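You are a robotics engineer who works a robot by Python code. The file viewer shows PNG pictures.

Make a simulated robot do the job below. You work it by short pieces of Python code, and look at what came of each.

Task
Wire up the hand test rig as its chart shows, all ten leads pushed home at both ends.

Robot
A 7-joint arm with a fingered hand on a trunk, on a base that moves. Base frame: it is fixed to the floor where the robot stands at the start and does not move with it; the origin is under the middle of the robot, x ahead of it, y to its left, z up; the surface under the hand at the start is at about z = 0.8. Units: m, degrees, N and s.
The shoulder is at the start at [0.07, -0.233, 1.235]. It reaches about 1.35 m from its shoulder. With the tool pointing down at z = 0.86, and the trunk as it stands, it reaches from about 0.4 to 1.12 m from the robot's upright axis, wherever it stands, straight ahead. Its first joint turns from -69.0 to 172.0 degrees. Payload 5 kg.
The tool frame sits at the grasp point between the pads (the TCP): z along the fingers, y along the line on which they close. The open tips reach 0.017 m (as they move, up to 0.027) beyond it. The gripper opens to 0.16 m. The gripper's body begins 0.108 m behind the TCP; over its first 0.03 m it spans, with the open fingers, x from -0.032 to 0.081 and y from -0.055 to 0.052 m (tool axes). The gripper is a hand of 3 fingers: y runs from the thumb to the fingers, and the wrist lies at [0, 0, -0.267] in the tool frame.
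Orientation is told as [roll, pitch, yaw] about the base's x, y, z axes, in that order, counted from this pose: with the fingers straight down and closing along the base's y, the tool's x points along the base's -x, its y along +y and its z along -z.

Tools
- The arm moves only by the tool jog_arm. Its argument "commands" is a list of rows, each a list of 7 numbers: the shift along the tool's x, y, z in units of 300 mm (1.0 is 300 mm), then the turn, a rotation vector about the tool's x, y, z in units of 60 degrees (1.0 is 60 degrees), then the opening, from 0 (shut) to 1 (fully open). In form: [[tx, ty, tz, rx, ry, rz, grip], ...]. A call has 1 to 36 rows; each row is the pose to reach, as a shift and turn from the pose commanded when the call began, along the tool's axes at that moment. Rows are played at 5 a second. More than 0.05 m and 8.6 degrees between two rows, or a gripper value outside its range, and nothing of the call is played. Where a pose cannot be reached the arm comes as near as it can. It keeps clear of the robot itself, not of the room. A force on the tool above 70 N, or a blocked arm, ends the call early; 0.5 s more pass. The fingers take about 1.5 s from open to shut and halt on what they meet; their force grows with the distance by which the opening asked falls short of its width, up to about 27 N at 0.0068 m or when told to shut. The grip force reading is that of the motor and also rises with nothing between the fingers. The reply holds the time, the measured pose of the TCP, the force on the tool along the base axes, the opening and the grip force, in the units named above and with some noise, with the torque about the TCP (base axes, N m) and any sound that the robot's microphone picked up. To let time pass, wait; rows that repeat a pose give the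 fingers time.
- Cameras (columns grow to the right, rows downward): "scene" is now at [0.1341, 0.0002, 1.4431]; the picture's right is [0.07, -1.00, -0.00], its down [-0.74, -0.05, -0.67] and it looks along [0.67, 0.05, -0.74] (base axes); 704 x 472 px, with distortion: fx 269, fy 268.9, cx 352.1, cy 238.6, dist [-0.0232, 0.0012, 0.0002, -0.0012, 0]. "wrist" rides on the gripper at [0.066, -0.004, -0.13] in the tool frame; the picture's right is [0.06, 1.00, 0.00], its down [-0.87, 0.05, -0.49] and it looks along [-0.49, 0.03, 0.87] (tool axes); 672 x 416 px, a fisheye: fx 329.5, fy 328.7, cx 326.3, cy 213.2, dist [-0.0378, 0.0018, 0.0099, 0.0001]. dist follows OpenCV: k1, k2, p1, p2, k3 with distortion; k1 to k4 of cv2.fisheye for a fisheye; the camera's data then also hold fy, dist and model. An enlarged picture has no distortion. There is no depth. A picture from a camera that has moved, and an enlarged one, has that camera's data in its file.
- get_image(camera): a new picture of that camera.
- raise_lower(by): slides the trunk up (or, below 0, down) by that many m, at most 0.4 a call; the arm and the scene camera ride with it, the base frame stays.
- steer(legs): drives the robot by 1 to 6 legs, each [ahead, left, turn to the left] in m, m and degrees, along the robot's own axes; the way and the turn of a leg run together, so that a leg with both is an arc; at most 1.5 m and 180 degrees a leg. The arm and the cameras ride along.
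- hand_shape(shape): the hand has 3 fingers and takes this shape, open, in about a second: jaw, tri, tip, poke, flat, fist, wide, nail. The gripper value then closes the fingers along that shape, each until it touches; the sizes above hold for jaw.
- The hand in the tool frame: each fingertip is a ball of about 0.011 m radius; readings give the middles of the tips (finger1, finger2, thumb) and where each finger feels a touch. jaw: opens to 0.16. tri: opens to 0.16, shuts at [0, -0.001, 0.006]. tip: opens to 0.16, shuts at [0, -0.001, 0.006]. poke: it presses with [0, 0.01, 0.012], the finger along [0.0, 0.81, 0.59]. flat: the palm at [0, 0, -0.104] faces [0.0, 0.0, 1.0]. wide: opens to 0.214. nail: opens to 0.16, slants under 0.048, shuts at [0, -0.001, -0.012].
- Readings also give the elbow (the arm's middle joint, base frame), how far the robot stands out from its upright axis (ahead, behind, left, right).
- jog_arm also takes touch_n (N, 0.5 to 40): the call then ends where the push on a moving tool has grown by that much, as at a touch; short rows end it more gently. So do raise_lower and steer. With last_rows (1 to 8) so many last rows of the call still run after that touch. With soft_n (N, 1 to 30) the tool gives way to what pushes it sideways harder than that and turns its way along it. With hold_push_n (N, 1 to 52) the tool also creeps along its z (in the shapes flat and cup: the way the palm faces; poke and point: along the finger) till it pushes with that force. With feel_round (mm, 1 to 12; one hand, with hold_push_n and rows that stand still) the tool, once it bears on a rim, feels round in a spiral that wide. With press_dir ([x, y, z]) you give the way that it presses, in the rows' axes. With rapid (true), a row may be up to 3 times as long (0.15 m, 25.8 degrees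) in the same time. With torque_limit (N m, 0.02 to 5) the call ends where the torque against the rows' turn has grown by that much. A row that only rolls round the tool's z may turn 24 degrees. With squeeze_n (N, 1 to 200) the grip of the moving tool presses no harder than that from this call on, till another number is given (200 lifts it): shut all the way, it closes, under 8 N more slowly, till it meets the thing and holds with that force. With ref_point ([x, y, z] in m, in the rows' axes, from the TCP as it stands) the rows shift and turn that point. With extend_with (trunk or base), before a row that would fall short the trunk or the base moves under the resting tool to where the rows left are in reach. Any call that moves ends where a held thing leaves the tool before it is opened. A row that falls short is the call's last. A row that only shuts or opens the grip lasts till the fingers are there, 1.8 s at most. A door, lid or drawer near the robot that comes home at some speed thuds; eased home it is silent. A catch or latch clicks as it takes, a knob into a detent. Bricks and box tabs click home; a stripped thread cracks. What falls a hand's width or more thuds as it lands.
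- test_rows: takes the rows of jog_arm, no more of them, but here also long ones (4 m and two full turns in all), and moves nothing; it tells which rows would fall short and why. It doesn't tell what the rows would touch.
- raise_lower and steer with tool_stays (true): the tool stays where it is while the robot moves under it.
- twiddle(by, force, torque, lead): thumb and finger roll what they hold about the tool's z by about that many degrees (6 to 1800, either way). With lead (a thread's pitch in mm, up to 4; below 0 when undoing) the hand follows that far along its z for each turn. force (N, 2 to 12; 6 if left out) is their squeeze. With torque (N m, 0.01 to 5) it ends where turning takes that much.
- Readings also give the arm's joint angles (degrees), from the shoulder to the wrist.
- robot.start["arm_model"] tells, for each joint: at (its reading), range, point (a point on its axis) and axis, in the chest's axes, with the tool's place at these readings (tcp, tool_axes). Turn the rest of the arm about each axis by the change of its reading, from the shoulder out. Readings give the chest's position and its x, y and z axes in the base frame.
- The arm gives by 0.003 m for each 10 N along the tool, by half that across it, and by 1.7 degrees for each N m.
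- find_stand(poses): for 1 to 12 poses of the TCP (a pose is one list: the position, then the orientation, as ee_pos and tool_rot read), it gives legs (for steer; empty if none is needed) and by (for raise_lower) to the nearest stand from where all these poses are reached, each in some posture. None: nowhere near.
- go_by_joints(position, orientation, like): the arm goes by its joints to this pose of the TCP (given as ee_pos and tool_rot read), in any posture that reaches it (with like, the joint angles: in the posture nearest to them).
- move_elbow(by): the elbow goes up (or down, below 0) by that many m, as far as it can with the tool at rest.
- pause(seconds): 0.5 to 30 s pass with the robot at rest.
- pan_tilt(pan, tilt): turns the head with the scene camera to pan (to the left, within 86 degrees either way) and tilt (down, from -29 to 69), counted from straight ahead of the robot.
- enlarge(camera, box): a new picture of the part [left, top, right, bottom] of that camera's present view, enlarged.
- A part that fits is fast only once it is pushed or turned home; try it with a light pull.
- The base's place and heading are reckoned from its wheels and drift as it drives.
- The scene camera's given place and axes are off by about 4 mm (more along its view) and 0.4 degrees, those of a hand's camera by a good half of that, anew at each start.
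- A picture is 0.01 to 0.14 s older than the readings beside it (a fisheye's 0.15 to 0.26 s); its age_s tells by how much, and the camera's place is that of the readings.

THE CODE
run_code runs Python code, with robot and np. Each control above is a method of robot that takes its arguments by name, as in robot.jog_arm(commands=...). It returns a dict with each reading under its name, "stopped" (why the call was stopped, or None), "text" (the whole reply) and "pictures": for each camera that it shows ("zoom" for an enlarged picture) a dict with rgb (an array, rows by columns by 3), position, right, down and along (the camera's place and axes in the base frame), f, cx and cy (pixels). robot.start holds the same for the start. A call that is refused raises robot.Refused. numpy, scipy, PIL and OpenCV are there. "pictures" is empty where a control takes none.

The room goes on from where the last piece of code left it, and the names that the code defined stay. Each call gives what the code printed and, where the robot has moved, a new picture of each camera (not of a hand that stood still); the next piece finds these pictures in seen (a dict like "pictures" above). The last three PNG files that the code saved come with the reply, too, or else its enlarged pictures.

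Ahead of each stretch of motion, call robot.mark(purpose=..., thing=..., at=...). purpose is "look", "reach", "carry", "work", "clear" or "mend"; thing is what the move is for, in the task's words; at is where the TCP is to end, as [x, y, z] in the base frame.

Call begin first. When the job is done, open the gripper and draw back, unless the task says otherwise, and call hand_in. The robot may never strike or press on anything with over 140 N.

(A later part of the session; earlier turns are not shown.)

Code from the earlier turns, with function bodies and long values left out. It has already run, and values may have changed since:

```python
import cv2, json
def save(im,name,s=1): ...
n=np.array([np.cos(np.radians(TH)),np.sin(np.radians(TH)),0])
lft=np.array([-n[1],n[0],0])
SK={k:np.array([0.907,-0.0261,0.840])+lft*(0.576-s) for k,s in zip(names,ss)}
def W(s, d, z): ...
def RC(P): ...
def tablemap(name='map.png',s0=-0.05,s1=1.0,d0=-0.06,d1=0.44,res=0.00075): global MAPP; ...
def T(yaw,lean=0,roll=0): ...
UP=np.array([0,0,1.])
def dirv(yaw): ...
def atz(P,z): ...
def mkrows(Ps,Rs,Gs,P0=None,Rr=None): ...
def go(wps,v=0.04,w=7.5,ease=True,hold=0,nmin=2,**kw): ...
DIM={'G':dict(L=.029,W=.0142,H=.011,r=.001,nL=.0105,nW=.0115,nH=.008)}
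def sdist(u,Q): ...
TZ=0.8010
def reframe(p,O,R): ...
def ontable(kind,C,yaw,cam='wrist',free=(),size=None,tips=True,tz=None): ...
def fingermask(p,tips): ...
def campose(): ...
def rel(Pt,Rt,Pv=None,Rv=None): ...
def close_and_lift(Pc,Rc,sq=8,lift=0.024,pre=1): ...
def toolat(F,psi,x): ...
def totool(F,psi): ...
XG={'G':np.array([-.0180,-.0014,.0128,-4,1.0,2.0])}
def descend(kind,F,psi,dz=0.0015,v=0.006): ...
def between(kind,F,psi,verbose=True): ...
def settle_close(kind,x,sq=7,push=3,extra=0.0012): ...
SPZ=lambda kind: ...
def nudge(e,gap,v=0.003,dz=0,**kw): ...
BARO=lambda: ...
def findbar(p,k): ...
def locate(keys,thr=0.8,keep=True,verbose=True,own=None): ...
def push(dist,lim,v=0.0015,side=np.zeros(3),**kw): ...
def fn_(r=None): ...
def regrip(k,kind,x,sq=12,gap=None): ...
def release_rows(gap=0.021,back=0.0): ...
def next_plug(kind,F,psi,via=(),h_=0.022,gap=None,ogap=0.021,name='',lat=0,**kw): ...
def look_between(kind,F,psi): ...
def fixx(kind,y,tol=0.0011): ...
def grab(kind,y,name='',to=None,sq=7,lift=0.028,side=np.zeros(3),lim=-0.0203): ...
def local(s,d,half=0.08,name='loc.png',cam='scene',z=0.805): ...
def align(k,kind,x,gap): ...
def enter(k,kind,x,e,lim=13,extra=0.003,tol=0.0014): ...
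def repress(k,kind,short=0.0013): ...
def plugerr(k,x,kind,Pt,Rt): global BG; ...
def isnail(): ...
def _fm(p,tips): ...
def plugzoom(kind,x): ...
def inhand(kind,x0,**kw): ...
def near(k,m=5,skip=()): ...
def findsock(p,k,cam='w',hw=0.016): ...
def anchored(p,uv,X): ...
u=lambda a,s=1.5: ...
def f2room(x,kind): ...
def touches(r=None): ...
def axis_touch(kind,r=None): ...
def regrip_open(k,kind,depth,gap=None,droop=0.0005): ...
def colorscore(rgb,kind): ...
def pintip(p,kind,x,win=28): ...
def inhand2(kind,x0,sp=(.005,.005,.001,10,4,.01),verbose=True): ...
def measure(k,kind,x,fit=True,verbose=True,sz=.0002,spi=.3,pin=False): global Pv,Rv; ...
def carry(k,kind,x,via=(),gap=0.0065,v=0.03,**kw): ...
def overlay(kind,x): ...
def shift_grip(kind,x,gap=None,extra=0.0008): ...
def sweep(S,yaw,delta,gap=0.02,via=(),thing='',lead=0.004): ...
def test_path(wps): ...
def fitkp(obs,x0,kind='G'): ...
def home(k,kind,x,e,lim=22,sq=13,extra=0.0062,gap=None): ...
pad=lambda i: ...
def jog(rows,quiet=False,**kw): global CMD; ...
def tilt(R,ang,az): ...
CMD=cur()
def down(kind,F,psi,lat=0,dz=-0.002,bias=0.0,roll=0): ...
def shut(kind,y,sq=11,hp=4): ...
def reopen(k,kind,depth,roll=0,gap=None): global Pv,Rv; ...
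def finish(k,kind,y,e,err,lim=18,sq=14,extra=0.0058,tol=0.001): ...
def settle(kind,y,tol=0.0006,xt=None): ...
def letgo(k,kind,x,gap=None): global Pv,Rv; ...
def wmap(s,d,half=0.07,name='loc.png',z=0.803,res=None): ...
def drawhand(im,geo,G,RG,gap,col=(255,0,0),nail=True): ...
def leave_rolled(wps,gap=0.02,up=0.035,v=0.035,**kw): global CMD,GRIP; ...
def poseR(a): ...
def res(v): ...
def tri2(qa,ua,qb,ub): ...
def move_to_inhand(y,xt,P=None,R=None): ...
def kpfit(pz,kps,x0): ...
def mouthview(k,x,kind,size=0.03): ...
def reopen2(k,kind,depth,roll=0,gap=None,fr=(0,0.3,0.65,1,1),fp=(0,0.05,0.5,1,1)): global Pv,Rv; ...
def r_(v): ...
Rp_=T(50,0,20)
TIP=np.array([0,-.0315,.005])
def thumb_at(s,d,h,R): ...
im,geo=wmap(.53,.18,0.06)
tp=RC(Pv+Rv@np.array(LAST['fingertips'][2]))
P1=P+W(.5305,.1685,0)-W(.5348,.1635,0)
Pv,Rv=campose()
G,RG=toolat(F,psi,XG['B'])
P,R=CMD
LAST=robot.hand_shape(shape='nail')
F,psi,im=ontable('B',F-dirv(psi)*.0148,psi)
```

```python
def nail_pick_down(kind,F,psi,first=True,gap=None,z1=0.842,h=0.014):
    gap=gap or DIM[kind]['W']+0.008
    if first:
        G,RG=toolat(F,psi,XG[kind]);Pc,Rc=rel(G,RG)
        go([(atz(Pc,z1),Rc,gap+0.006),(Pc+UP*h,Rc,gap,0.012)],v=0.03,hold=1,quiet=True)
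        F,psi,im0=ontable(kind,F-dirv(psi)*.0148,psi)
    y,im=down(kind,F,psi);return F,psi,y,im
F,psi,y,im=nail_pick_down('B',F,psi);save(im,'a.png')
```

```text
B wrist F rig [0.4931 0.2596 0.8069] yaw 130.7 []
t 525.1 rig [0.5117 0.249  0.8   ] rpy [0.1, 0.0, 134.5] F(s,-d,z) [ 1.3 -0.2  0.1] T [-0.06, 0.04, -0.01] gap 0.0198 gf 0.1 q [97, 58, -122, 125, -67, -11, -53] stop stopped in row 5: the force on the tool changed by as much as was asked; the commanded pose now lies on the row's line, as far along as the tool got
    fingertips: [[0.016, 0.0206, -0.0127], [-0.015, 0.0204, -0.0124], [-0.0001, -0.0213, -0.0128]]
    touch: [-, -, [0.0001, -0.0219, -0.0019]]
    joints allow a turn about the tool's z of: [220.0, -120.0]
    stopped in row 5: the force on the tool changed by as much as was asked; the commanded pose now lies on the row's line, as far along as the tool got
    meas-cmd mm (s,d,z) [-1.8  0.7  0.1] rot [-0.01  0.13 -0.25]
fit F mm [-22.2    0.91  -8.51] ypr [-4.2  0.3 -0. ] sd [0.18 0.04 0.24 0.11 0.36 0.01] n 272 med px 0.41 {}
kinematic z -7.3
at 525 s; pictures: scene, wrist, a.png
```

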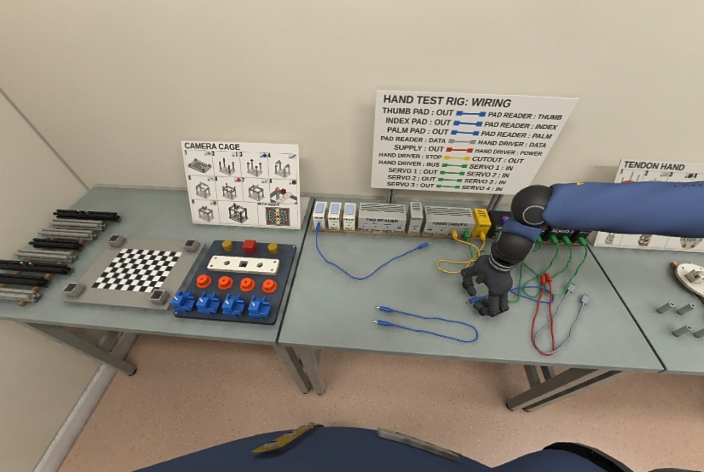

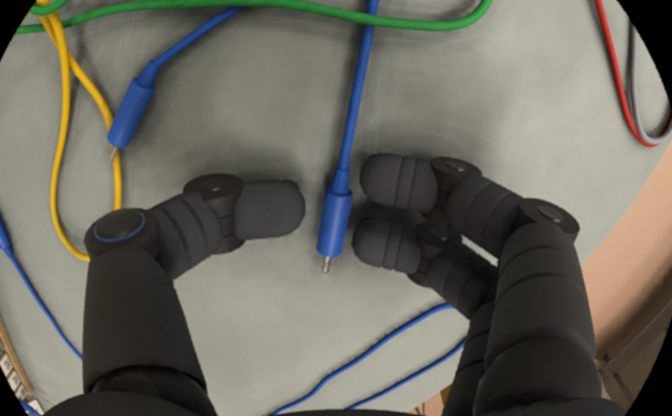

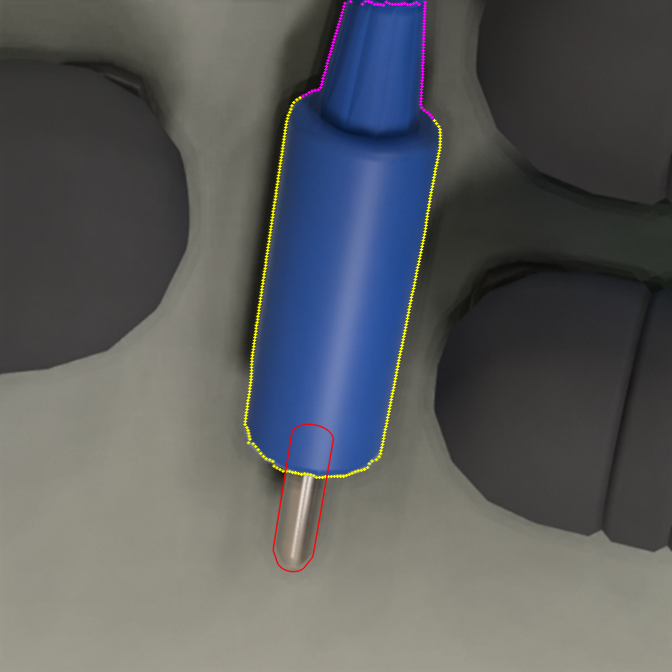

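```python
y2=settle('B',y,xt=-0.024)
y3,i0=shut('B',y2,sq=7,hp=3)
robot.mark(purpose='carry',thing='blue plug to INDEX PAD OUT, drawing its lead through the loops',at=list(SK['index']-n*0.045))
P0,R_=CMD
go([(P0+UP*0.006,R_,None,0.002),(P0+UP*0.018+dirv(125)*0.012,R_,None,0.006)],ease=False,hold=1)
x,i1=inhand('B',y3,sp=[.003,.003,.0008,5,1.5,.01]);save(np.hstack([i0,i1]),'a.png')
```

```text
settle [-0.9  1.7  0. ]
t 527.0 rig [0.5141 0.2509 0.7978] rpy [0.1, 0.0, 134.5] F(s,-d,z) [ 0.9 -0.3  4.2] T [0.0, 0.0, -0.04] gap 0.0055 gf 7.0 q [97, 58, -122, 125, -67, -11, -53] stop None
    mean force: [-0.1, -0.01, 1.62]
    fingertips: [[0.0163, 0.0111, -0.0121], [-0.015, 0.0123, -0.0123], [0.0, -0.0157, -0.0142]]
    touch: [[0.0149, 0.005, -0.0069], [-0.0154, 0.0061, -0.007], [-0.0015, -0.0079, -0.0094]]
    joints allow a turn about the tool's z of: [220.0, -120.0]
    meas-cmd mm (s,d,z) [0. 0. 0.] rot [0. 0. 0.]
fit F mm [-23.15  -2.6   -7.21] ypr [-5.   0.6 -0. ] sd [0.37 0.06 0.47 0.25 0.97 0.01] n 96 med px 0.33 {}
t 528.8 rig [0.5031 0.256  0.815 ] rpy [0.1, 0.0, 134.5] F(s,-d,z) [ 1.2 -0.5 -0.8] T [0.01, -0.04, 0.01] gap 0.0048 gf 7.1 q [98, 58, -120, 127, -68, -10, -51] stop None
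    fingertips: [[0.0163, 0.0111, -0.0121], [-0.015, 0.0123, -0.0123], [0.0, -0.0157, -0.0142]]
    touch: [[0.0148, 0.0028, -0.0083], [-0.0149, 0.003, -0.0098], [-0.0003, -0.0056, -0.0102]]
    joints allow a turn about the tool's z of: [220.0, -120.0]
    meas-cmd mm (s,d,z) [ 0.4  1.5 -0.8] rot [-0.  0.  0.]
fit F mm [-23.05  -2.65  -7.55] ypr [-4.8  0.5 -0. ] sd [0.48 0.05 0.6  0.3  1.34 0.01] n 107 med px 0.31 {}
at 529 s; pictures: scene, wrist, a.png
```

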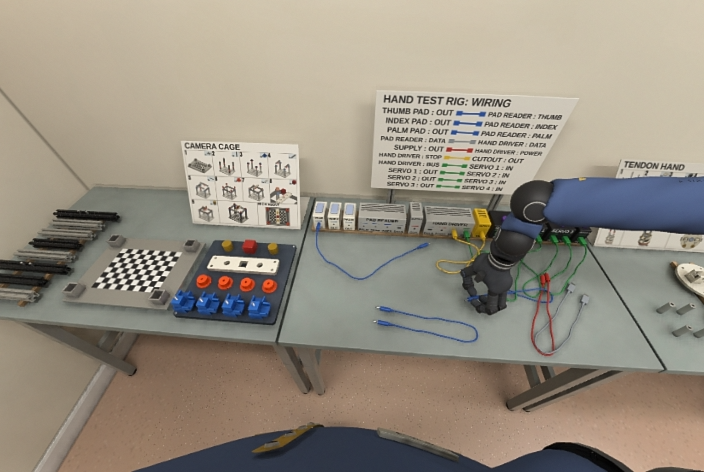

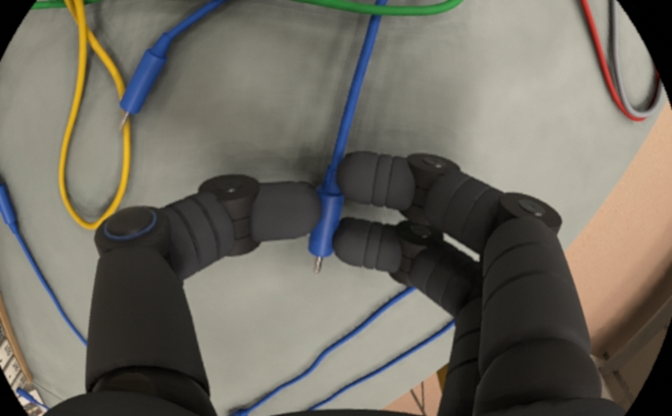

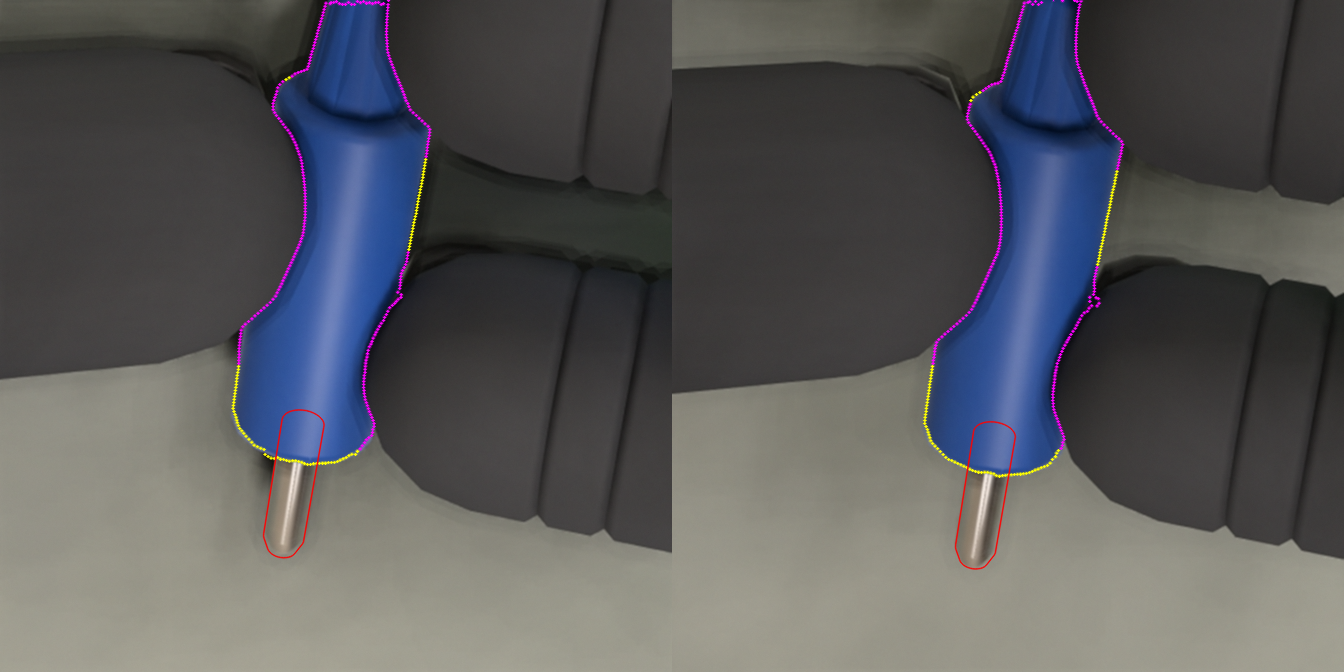

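```python
go([(W(.45,.255,.818),T(122),None),(W(.31,.245,.819),T(113),None)],v=0.012,ease=False,touch_n=3.5)
x,im=inhand('B',x,sp=[.003,.003,.0008,5,1.5,.01]);tablemap()
```

```text
t 537.0 rig [0.3102 0.2465 0.8186] rpy [0.1, -0.1, 113.1] F(s,-d,z) [1.7 0.7 0.3] T [0.02, 0.02, 0.0] gap 0.0034 gf 6.9 q [93, 36, -114, 125, -70, -11, -8] stop None
    fingertips: [[0.0163, 0.0111, -0.0121], [-0.0156, 0.0109, -0.0113], [-0.0001, -0.0149, -0.0129]]
    touch: [[0.0098, 0.0029, -0.0036], [-0.0141, 0.0035, -0.007], [-0.0035, -0.0059, -0.0054]]
    joints allow a turn about the tool's z of: [180.0, -160.0]
    meas-cmd mm (s,d,z) [ 0.2  1.5 -0.4] rot [0.05 0.13 0.1 ]
fit F mm [-20.05  -1.9   -5.79] ypr [-2.8  0.4 -0. ] sd [0.34 0.06 0.42 0.25 1.24 0.01] n 92 med px 0.60 {}
at 538 s; pictures: scene, wrist, map.png
```

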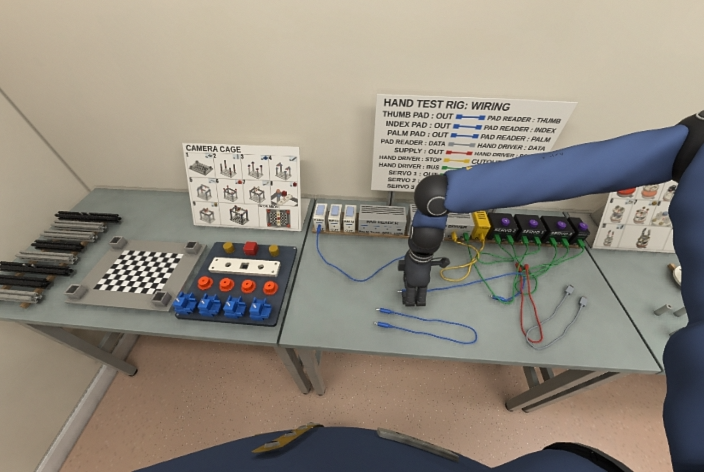

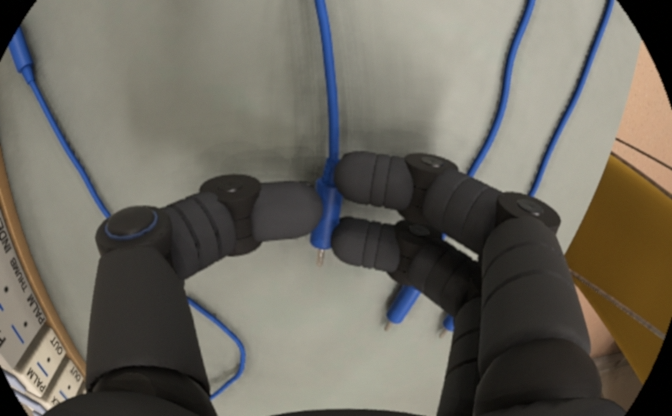

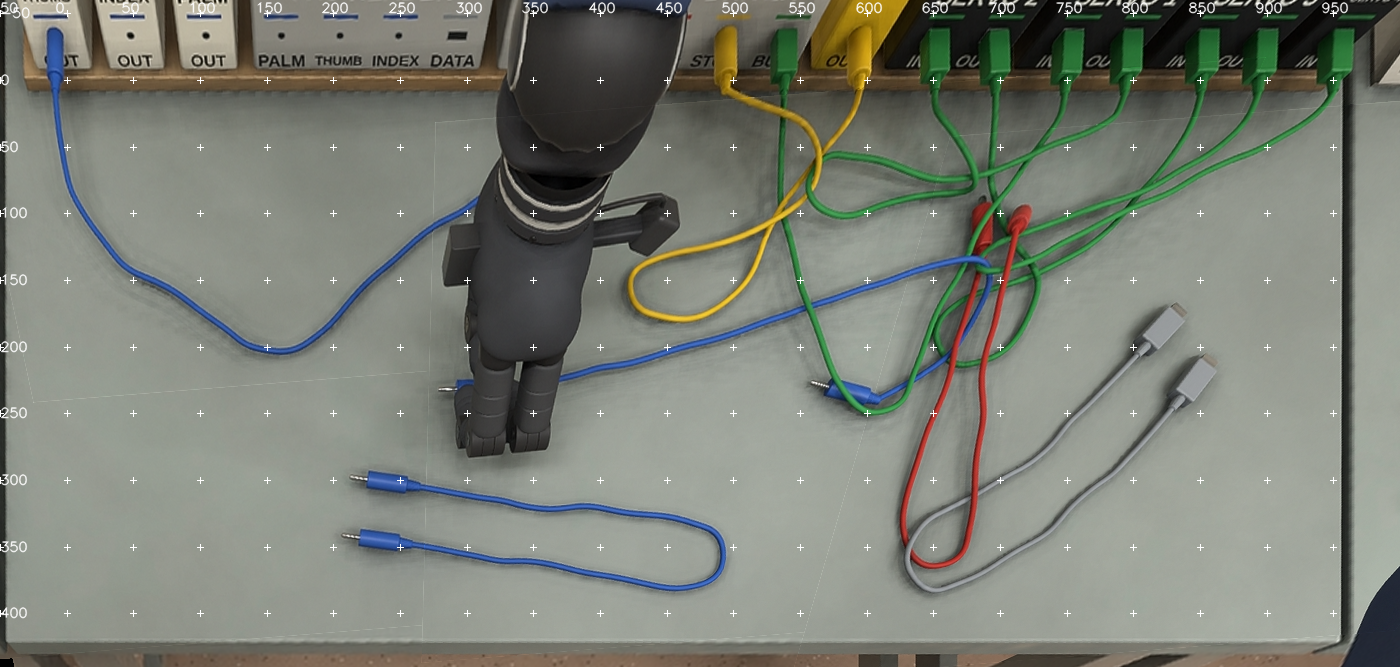

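```python
go([(W(.305,.236,.803),T(120),None,0.006),(W(.304,.235,.796),T(120),None,0.002)],ease=False,touch_n=3)
x,im=inhand('B',x,sp=[.003,.003,.001,5,2,.01]);save(im,'a.png')
```

```text
t 540.2 rig [0.3046 0.2357 0.8015] rpy [-0.1, 0.0, 120.1] F(s,-d,z) [ 1.4 -0.2  0.2] T [0.0, -0.01, 0.0] gap 0.0042 gf 6.9 q [92, 35, -115, 123, -69, -12, -16] stop stopped in row 6: the force on the tool changed by as much as was asked; the commanded pose now lies on the row's line, as far along as the tool got
    fingertips: [[0.0163, 0.0111, -0.0121], [-0.0149, 0.0121, -0.0123], [-0.0002, -0.0147, -0.0142]]
    touch: [[0.0117, 0.0029, -0.0044], [-0.0123, 0.0042, -0.0044], [-0.0021, -0.0061, -0.0058]]
    joints allow a turn about the tool's z of: [190.0, -160.0]
    stopped in row 6: the force on the tool changed by as much as was asked; the commanded pose now lies on the row's line, as far along as the tool got
    meas-cmd mm (s,d,z) [-0.5 -1.   0.5] rot [ 0.05 -0.09  0.1 ]
fit F mm [-19.67  -1.9   -6.69] ypr [-3.4  0.9 -0. ] sd [0.3  0.06 0.38 0.2  1.26 0.01] n 91 med px 0.40 {}
at 540 s; pictures: scene, wrist, a.png
```

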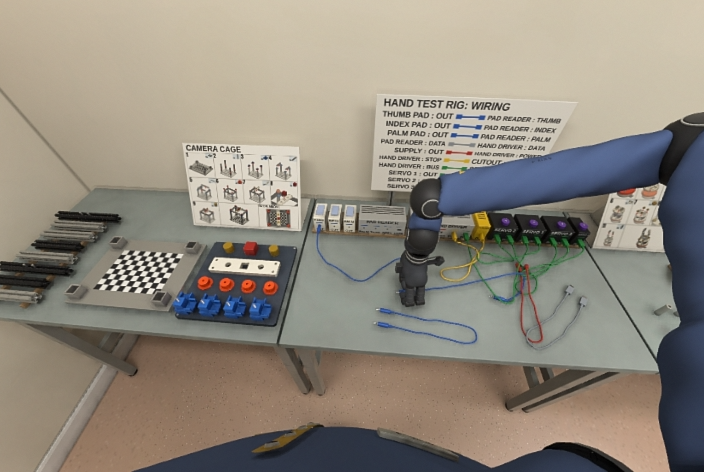

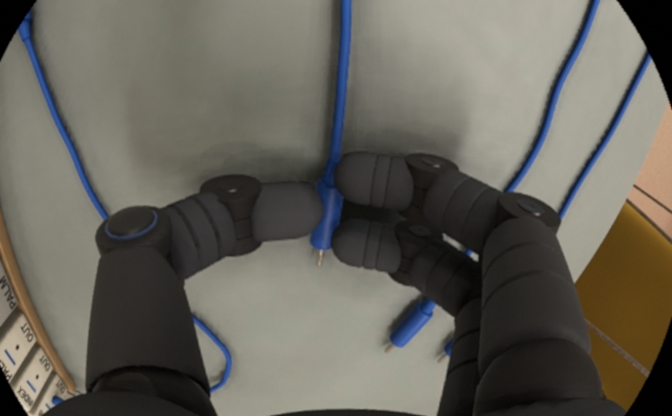

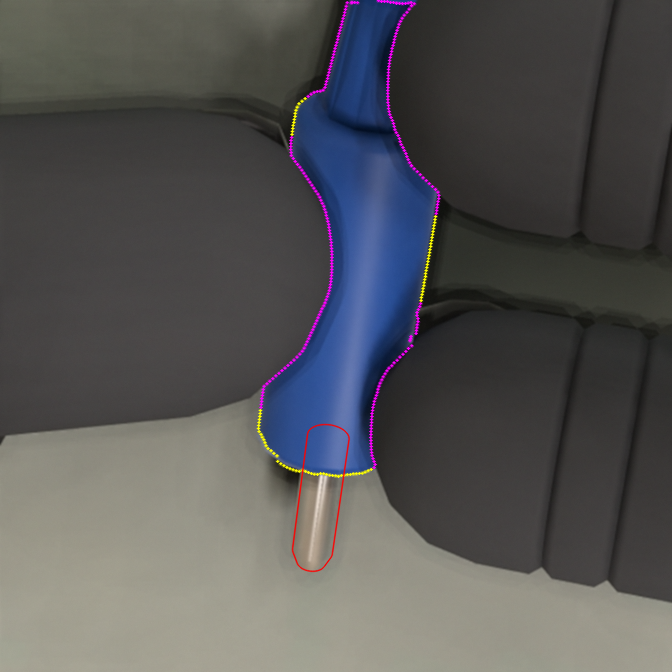

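```python
jog(mkrows([CMD[0]]*4,[CMD[1]]*4,[0]*4),squeeze_n=2.5,hold_push_n=6)
x,im=inhand('B',x,sp=[.003,.003,.001,5,2,.01]);save(im,'a.png');print(axis_touch('B'))
```

```text
t 541.3 rig [0.3043 0.236  0.8004] rpy [-0.2, 0.0, 120.1] F(s,-d,z) [0.7 0.9 6.4] T [0.02, 0.04, -0.01] gap 0.0043 gf 3.0 q [92, 35, -115, 123, -69, -12, -16] stop None
    mean force: [0.59, -1.01, 4.43]
    fingertips: [[0.0163, 0.0111, -0.0121], [-0.0149, 0.0121, -0.0123], [-0.0002, -0.0147, -0.0142]]
    touch: [[0.0154, 0.0032, -0.0072], [-0.0139, 0.0044, -0.0072], [-0.0024, -0.0058, -0.0074]]
    joints allow a turn about the tool's z of: [190.0, -160.0]
    meas-cmd mm (s,d,z) [0. 0. 0.] rot [0. 0. 0.]
fit F mm [-19.53  -1.98  -6.63] ypr [-3.5  2.1 -0. ] sd [0.32 0.08 0.38 0.22 1.27 0.01] n 85 med px 0.34 {}
[array([ 0.0154, -0.0012, -0.0045]), array([-0.0139,  0.0001, -0.0044]), array([-0.0024, -0.0017, -0.0043])]
at 541 s; pictures: scene, wrist, a.png
```

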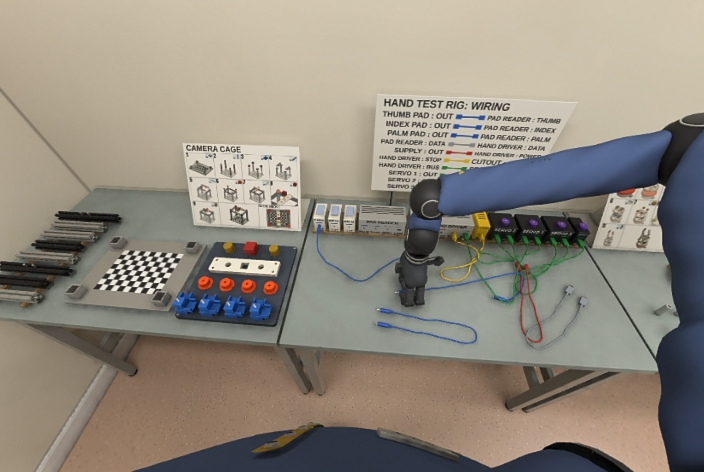

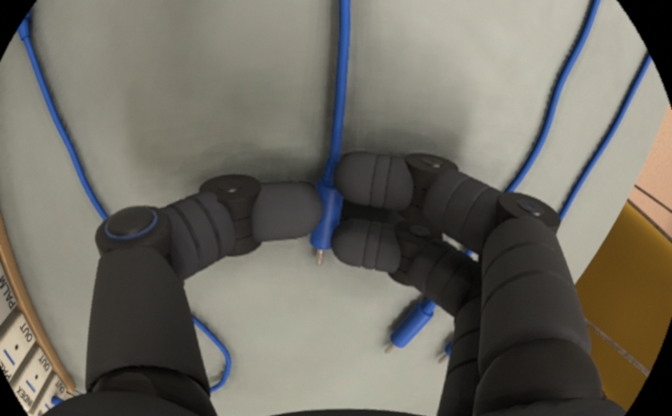

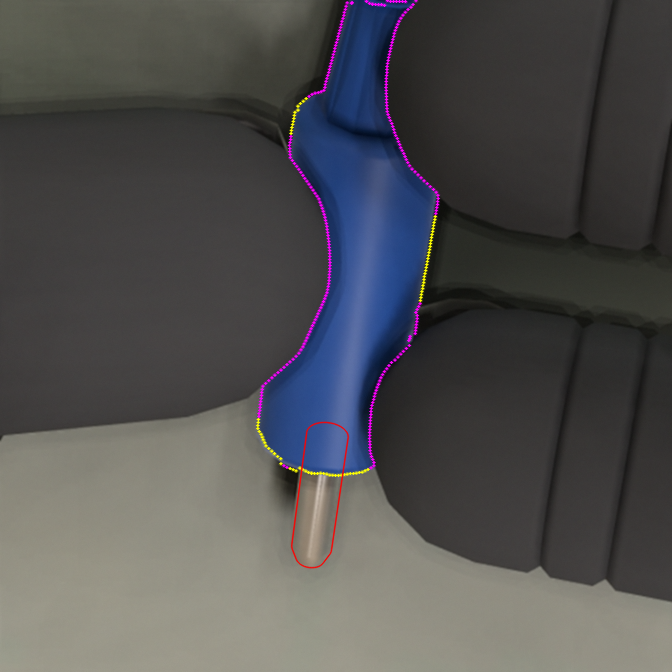

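```python
z_=CMD[0][2]
go([(W(.195,.233,z_),T(120),None)],v=0.005,ease=False,touch_n=5,hold_push_n=2,squeeze_n=10)
x,im=inhand('B',x,sp=[.003,.003,.001,5,2,.01]);save(im,'a.png');local(.66,.17,half=0.12)
```

```text
t 544.3 rig [0.2493 0.2333 0.8005] rpy [-0.2, 0.0, 120.1] F(s,-d,z) [0.5 0.  1.5] T [-0.02, -0.01, 0.01] gap 0.0032 gf 9.4 q [91, 29, -113, 121, -70, -11, -12] stop stopped in row 13: the force on the tool changed by as much as was asked; the commanded pose now lies on the row's line, as far along as the tool got
    fingertips: [[0.0163, 0.0111, -0.0121], [-0.0153, 0.011, -0.0125], [0.0003, -0.0157, -0.0126]]
    touch: [[0.0129, 0.0026, -0.0042], [-0.0123, 0.0036, -0.0052], [-0.0031, -0.0057, -0.006]]
    joints allow a turn about the tool's z of: [180.0, -160.0]
    stopped in row 13: the force on the tool changed by as much as was asked; the commanded pose now lies on the row's line, as far along as the tool got
    meas-cmd mm (s,d,z) [0. 0. 0.] rot [0. 0. 0.]
fit F mm [-19.34  -1.78  -6.27] ypr [-3.1  2.4 -0. ] sd [0.3  0.06 0.36 0.19 1.19 0.01] n 89 med px 0.30 {}
at 544 s; pictures: scene, wrist, a.png, loc.png
```

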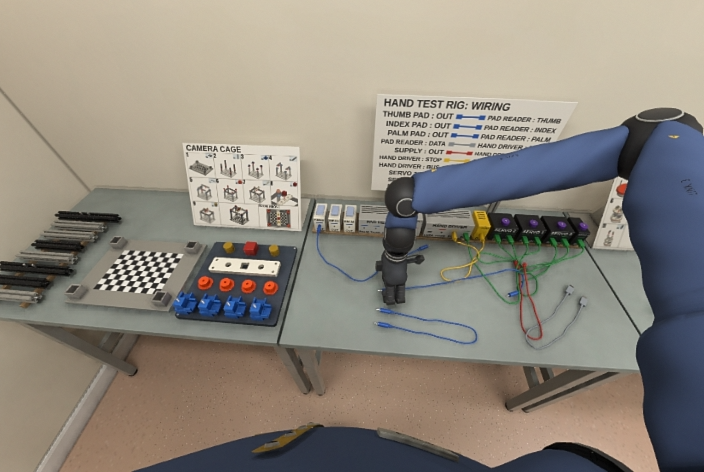

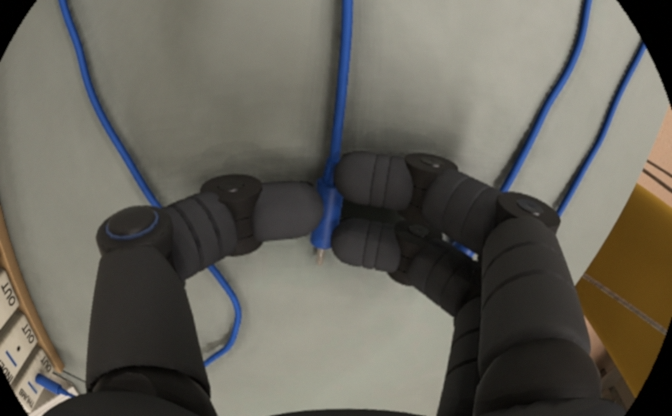

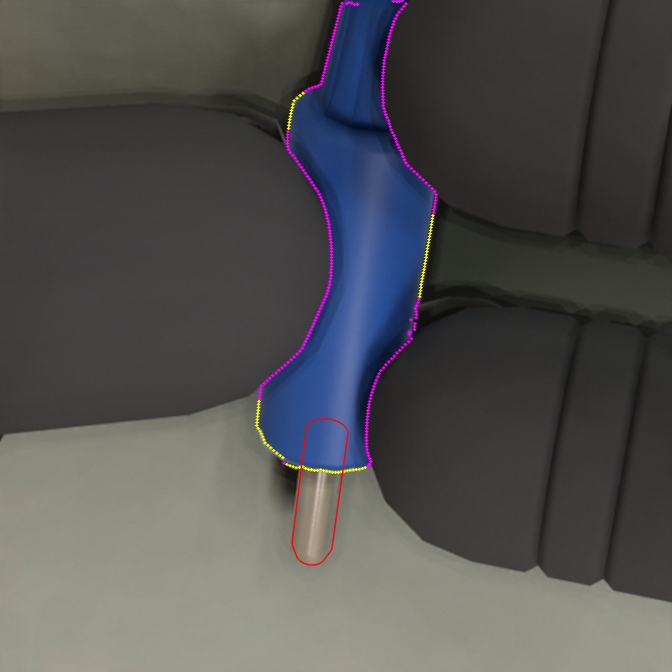

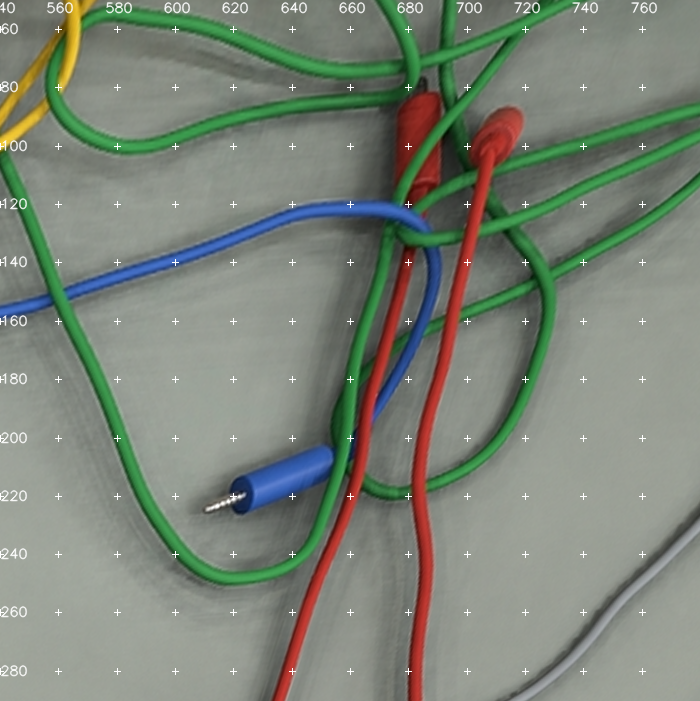

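```python
z_=CMD[0][2]
go([(W(.14,.236,z_),T(120),None)],v=0.005,ease=False,touch_n=6.5,hold_push_n=2)
x,im=inhand('B',x,sp=[.003,.003,.001,5,2,.01]);local(.66,.17,half=0.12)
```

```text
t 549.1 rig [0.1404 0.2359 0.8011] rpy [-0.2, 0.1, 120.1] F(s,-d,z) [2.4 0.2 3.6] T [0.01, -0.02, -0.01] gap 0.0032 gf 9.8 q [89, 18, -110, 115, -72, -10, -6] stop None
    fingertips: [[0.0163, 0.0111, -0.0121], [-0.0153, 0.011, -0.0125], [0.0003, -0.0157, -0.0126]]
    touch: [[0.013, 0.0025, -0.0051], [-0.0114, 0.004, -0.0045], [-0.0029, -0.0053, -0.0057]]
    joints allow a turn about the tool's z of: [180.0, -170.0]
    meas-cmd mm (s,d,z) [0. 0. 0.] rot [0. 0. 0.]
fit F mm [-19.34  -1.73  -6.32] ypr [-3.   2.3 -0. ] sd [0.3  0.06 0.35 0.2  1.22 0.01] n 81 med px 0.24 {}
at 549 s; pictures: scene, wrist, loc.png
```

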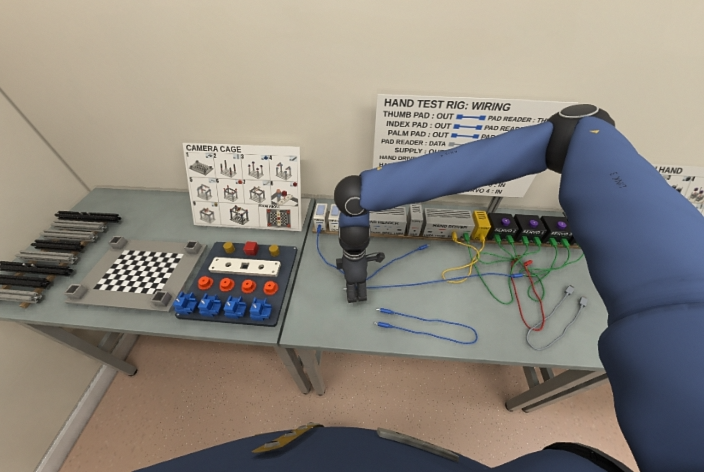

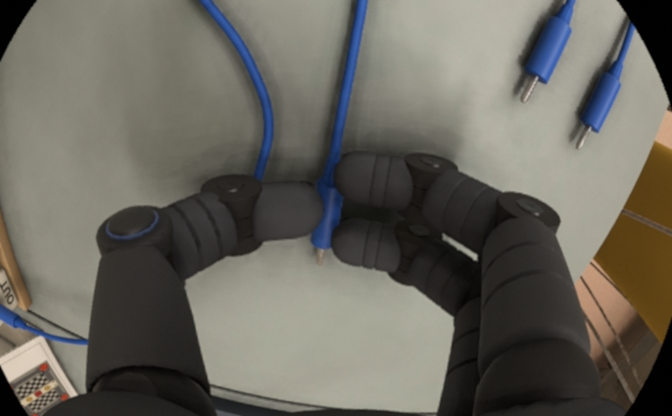

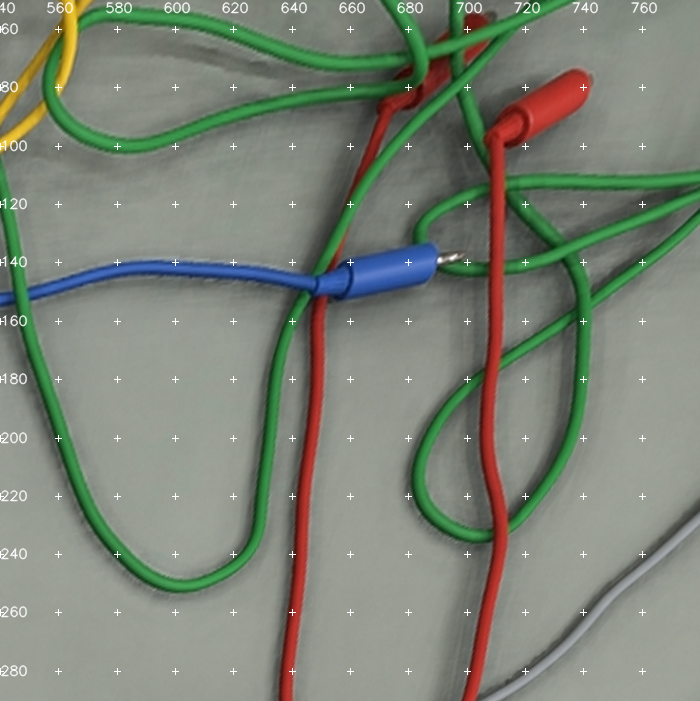

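```python
z_=CMD[0][2]
go([(W(.07,.246,z_),T(119),None),(W(.005,.252,z_),T(117),None)],v=0.005,ease=False,touch_n=7,hold_push_n=1.5)
x,im=inhand('B',x,sp=[.003,.003,.001,5,2,.01]);tablemap()
```

```text
t 555.3 rig [0.0047 0.2525 0.8016] rpy [0.3, -0.1, 116.9] F(s,-d,z) [ 2.2 -0.1  3. ] T [0.03, -0.03, 0.01] gap 0.003 gf 9.5 q [87, 4, -106, 106, -75, -8, 2] stop None
    fingertips: [[0.0163, 0.0111, -0.0121], [-0.0153, 0.011, -0.0125], [0.0003, -0.0157, -0.0126]]
    touch: [[0.0121, 0.0022, -0.0055], [-0.0115, 0.0037, -0.005], [-0.0023, -0.0065, -0.0057]]
    joints allow a turn about the tool's z of: [170.0, -180.0]
    meas-cmd mm (s,d,z) [0. 0. 0.] rot [0. 0. 0.]
fit F mm [-19.38  -1.81  -6.05] ypr [-3.1  2.5 -0. ] sd [0.3  0.06 0.37 0.2  1.25 0.01] n 81 med px 0.30 {}
at 555 s; pictures: scene, wrist, map.png
```

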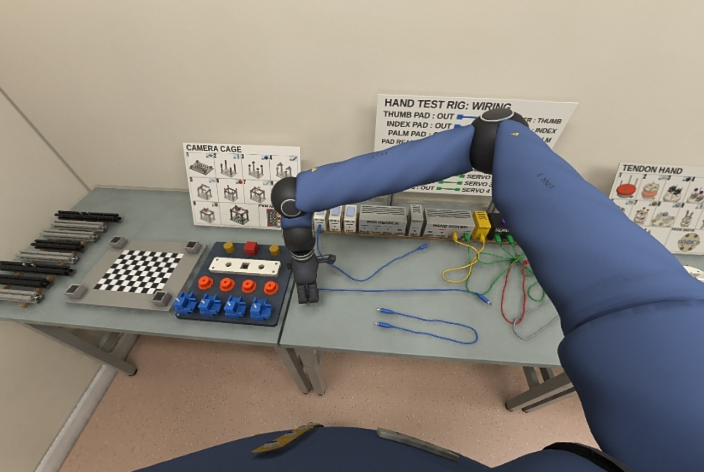

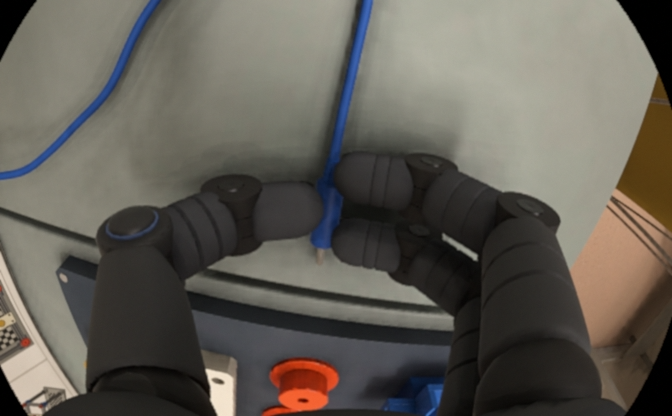

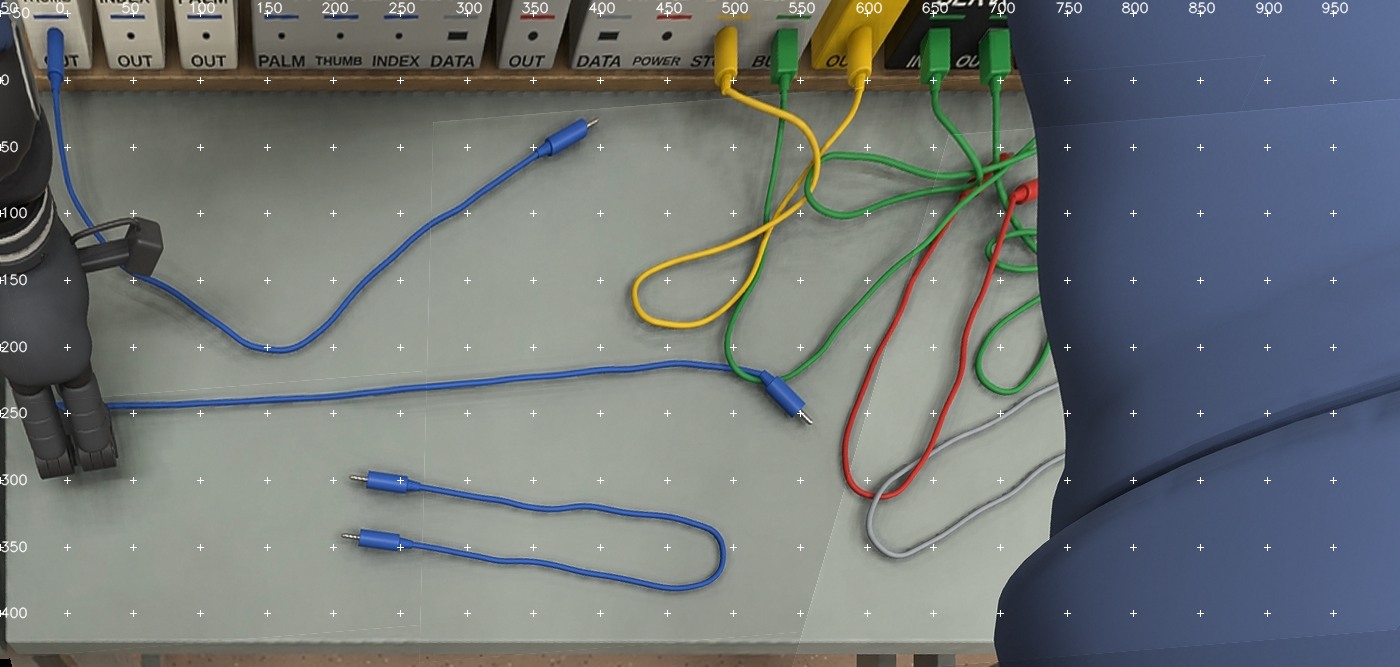

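```python
robot.mark(purpose='mend',thing='blue plug: reset the grip',at=list(CMD[0]+CMD[1][:,0]*0.005))
P,R=CMD;g=0.0185/.16;Pc=P+R@np.array([0.005,-0.0005,0])
jog(mkrows([P+UP*.0008,P+UP*.0008,Pc+UP*.0005,Pc-UP*.0005],[R]*4,[g]*4))
y,im=inhand('B',np.array([-.0243,-.001,-.0071,-3,0,0]),sp=[.005,.005,.0015,10,.4,.01]);save(im,'a.png')
```

```text
t 557.3 rig [0.0095 0.25   0.7993] rpy [0.3, -0.2, 116.9] F(s,-d,z) [-0.5 -0.   0.1] T [0.02, 0.0, 0.04] gap 0.0179 gf 0.0 q [89, 4, -110, 106, -71, -7, 3] stop None
    fingertips: [[0.0154, 0.0205, -0.0116], [-0.0155, 0.0199, -0.0123], [-0.0006, -0.0206, -0.0132]]
    joints allow a turn about the tool's z of: [170.0, -190.0]
    meas-cmd mm (s,d,z) [-0.1 -1.2 -1.8] rot [ 0.09  0.05 -0.  ]
Traceback (most recent call last):
  File "code256", line 5, in <module>
    y,im=inhand('B',np.array([-.0243,-.001,-.0071,-3,0,0]),sp=[.005,.005,.0015,10,.4,.01]);save(im,'a.png')
         ~~~~~~^^^^^^^^^^^^^^^^^^^^^^^^^^^^^^^^^^^^^^^^^^^^^^^^^^^^^^^^^^^^^^^^^^^^^^^^^^^
  File "code79", line 17, in inhand
    return silfit(tcam(plugzoom(kind,np.array(x0,float))),kind,x0,LAST['fingertips'],**kw)
  File "code43", line 4, in silfit
    D=dict(DIM[kind]);x0=np.array(x0,float);Q,ok=outline(p,kind,pj(p,x0[:3]+plugR(*x0[3:6])@[-D['L']/2,0,D['H']/3]),tips)
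                                                 ~~~~~~~^^^^^^^^^^^^^^^^^^^^^^^^^^^^^^^^^^^^^^^^^^^^^^^^^^^^^^^^^^^^^^^^^
  File "code40", line 31, in outline
    u=np.round(seed).astype(int);win=lab[max(0,u[1]-30):u[1]+30,max(0,u[0]-30):u[0]+30];l=np.bincount(win[win>0]).argmax();m=ndi.binary_fill_holes(lab==l)
                                                                                          ~~~~~~~~~~~~~~~~~~~~~~~~~~~~~~^^
ValueError: attempt to get argmax of an empty sequence
at 557 s; pictures: scene, wrist, 2156_zoom.png
```

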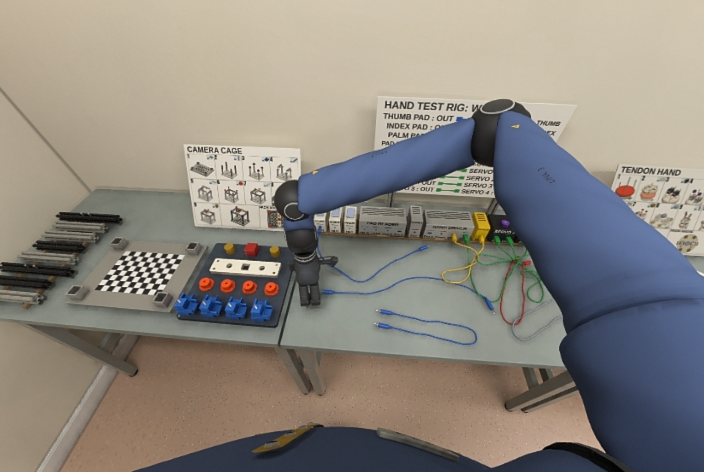

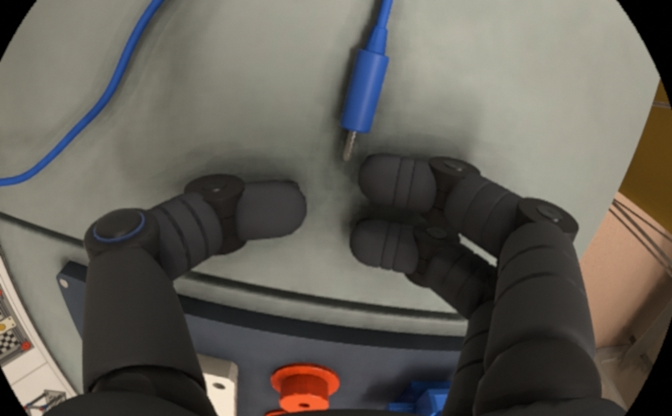

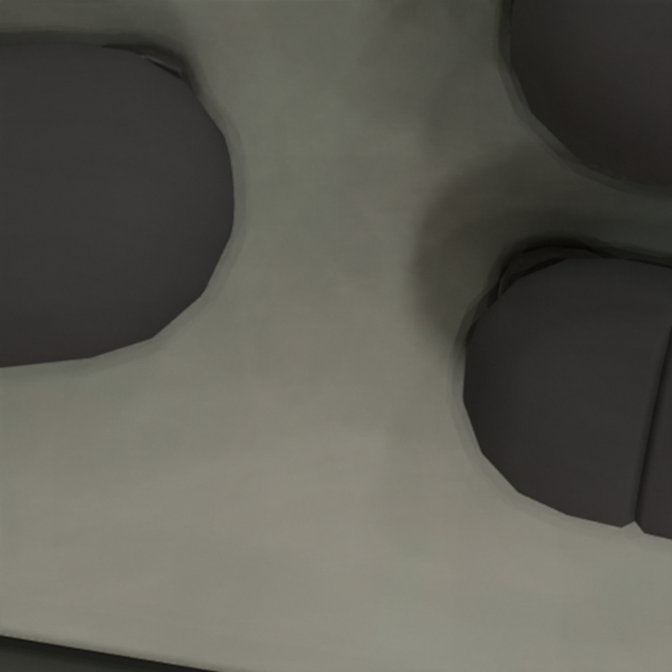

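```python
F,psi,im=ontable('B',W(.055,.25,.807),110);save(im,'a.png');tablemap()
```

```text
B wrist F rig [0.0425 0.2515 0.8069] yaw 107.8 []
at 557 s; pictures: a.png, map.png
```

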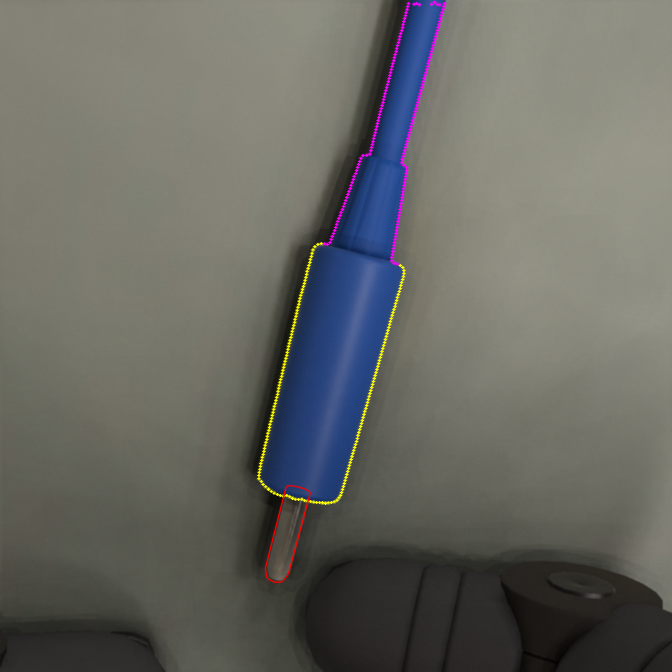

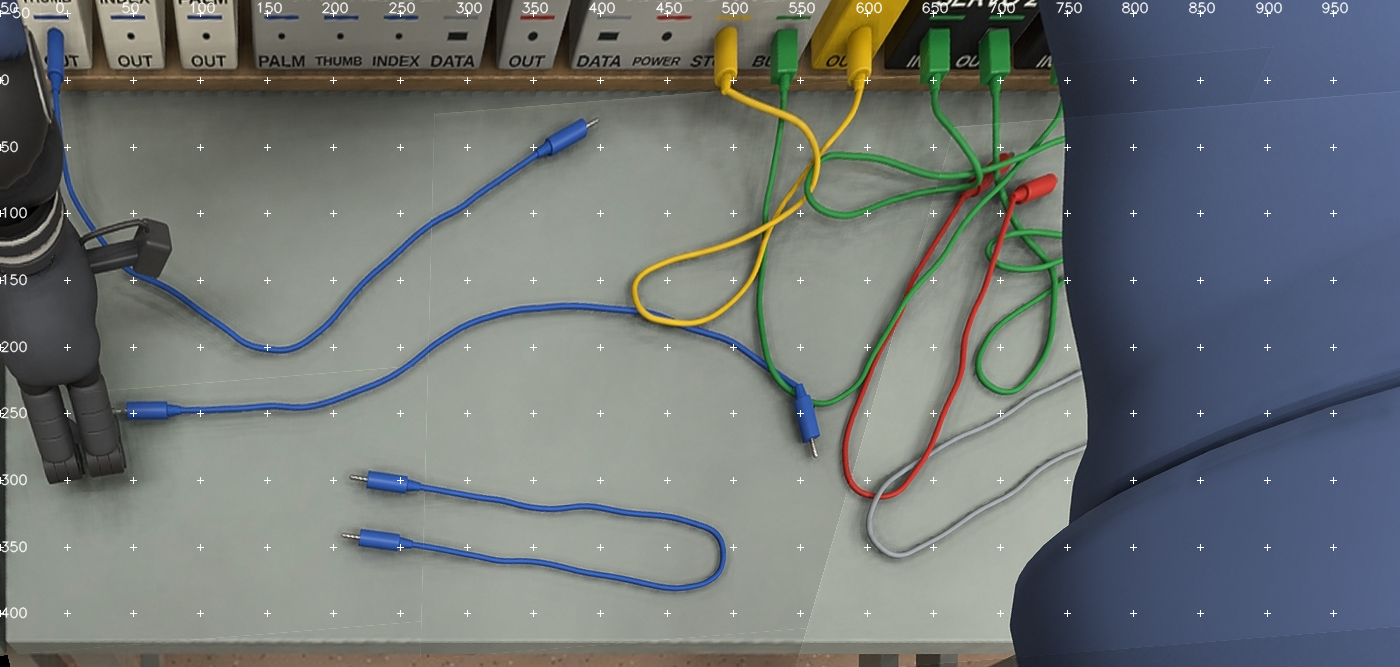

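```python
G,RG=toolat(F,psi,XG['B']);Pc,Rc=rel(G,RG);gap=0.0197
robot.mark(purpose='mend',thing='blue plug: grip anew',at=list(G))
go([(CMD[0]+UP*0.013+(Pc-CMD[0])*0.15,T(116),gap,0.01),(Pc+UP*0.013,Rc,gap)],v=0.018,hold=1,quiet=True)
F,psi,im0=ontable('B',F-dirv(psi)*.0148,psi)
y,im=down('B',F,psi)
y2=settle('B',y,xt=-0.0245)
y3,i0=shut('B',y2,sq=7,hp=3);save(np.hstack([im,i0]),'a.png')
```

```text
B wrist F rig [0.0454 0.2511 0.8069] yaw 107.8 []
t 560.6 rig [0.0689 0.2492 0.7998] rpy [0.2, 0.0, 111.3] F(s,-d,z) [-1.2 -0.7  1.7] T [0.0, -0.02, -0.01] gap 0.02 gf 0.1 q [89, 9, -112, 111, -70, -9, 7] stop stopped in row 5: the force on the tool changed by as much as was asked; the commanded pose now lies on the row's line, as far along as the tool got
    fingertips: [[0.0154, 0.0205, -0.0116], [-0.0157, 0.0202, -0.0123], [-0.0001, -0.0219, -0.0127]]
    touch: [-, -, [-0.0004, -0.0221, -0.0022]]
    joints allow a turn about the tool's z of: [170.0, -190.0]
    stopped in row 5: the force on the tool changed by as much as was asked; the commanded pose now lies on the row's line, as far along as the tool got
    meas-cmd mm (s,d,z) [ 0.3 -1.1  0. ] rot [-0.05  0.13 -0.4 ]
fit F mm [-22.77   0.14  -8.86] ypr [-3.5  0.2  0. ] sd [0.22 0.04 0.29 0.12 0.38 0.01] n 271 med px 0.70 {}
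kinematic z -6.8
settle [1.2 0.  0. ]
t 562.8 rig [0.0702 0.2504 0.7984] rpy [0.3, -0.1, 111.3] F(s,-d,z) [ 0.8 -0.7  3.4] T [0.03, 0.06, 0.04] gap 0.0045 gf 6.9 q [89, 9, -112, 111, -70, -9, 7] stop None
    mean force: [-1.01, -0.36, 2.6]
    fingertips: [[0.0155, 0.0119, -0.0119], [-0.0145, 0.0116, -0.0125], [0.0003, -0.0139, -0.0144]]
    touch: [[0.0147, 0.0033, -0.0081], [-0.015, 0.0071, -0.006], [-0.0001, -0.0052, -0.0098]]
    joints allow a turn about the tool's z of: [170.0, -190.0]
    meas-cmd mm (s,d,z) [0. 0. 0.] rot [0. 0. 0.]
fit F mm [-25.56  -2.86  -7.07] ypr [-7.1  0.6  0. ] sd [0.39 0.05 0.48 0.25 0.96 0.01] n 91 med px 0.42 {}
at 563 s; pictures: scene, wrist, a.png
```

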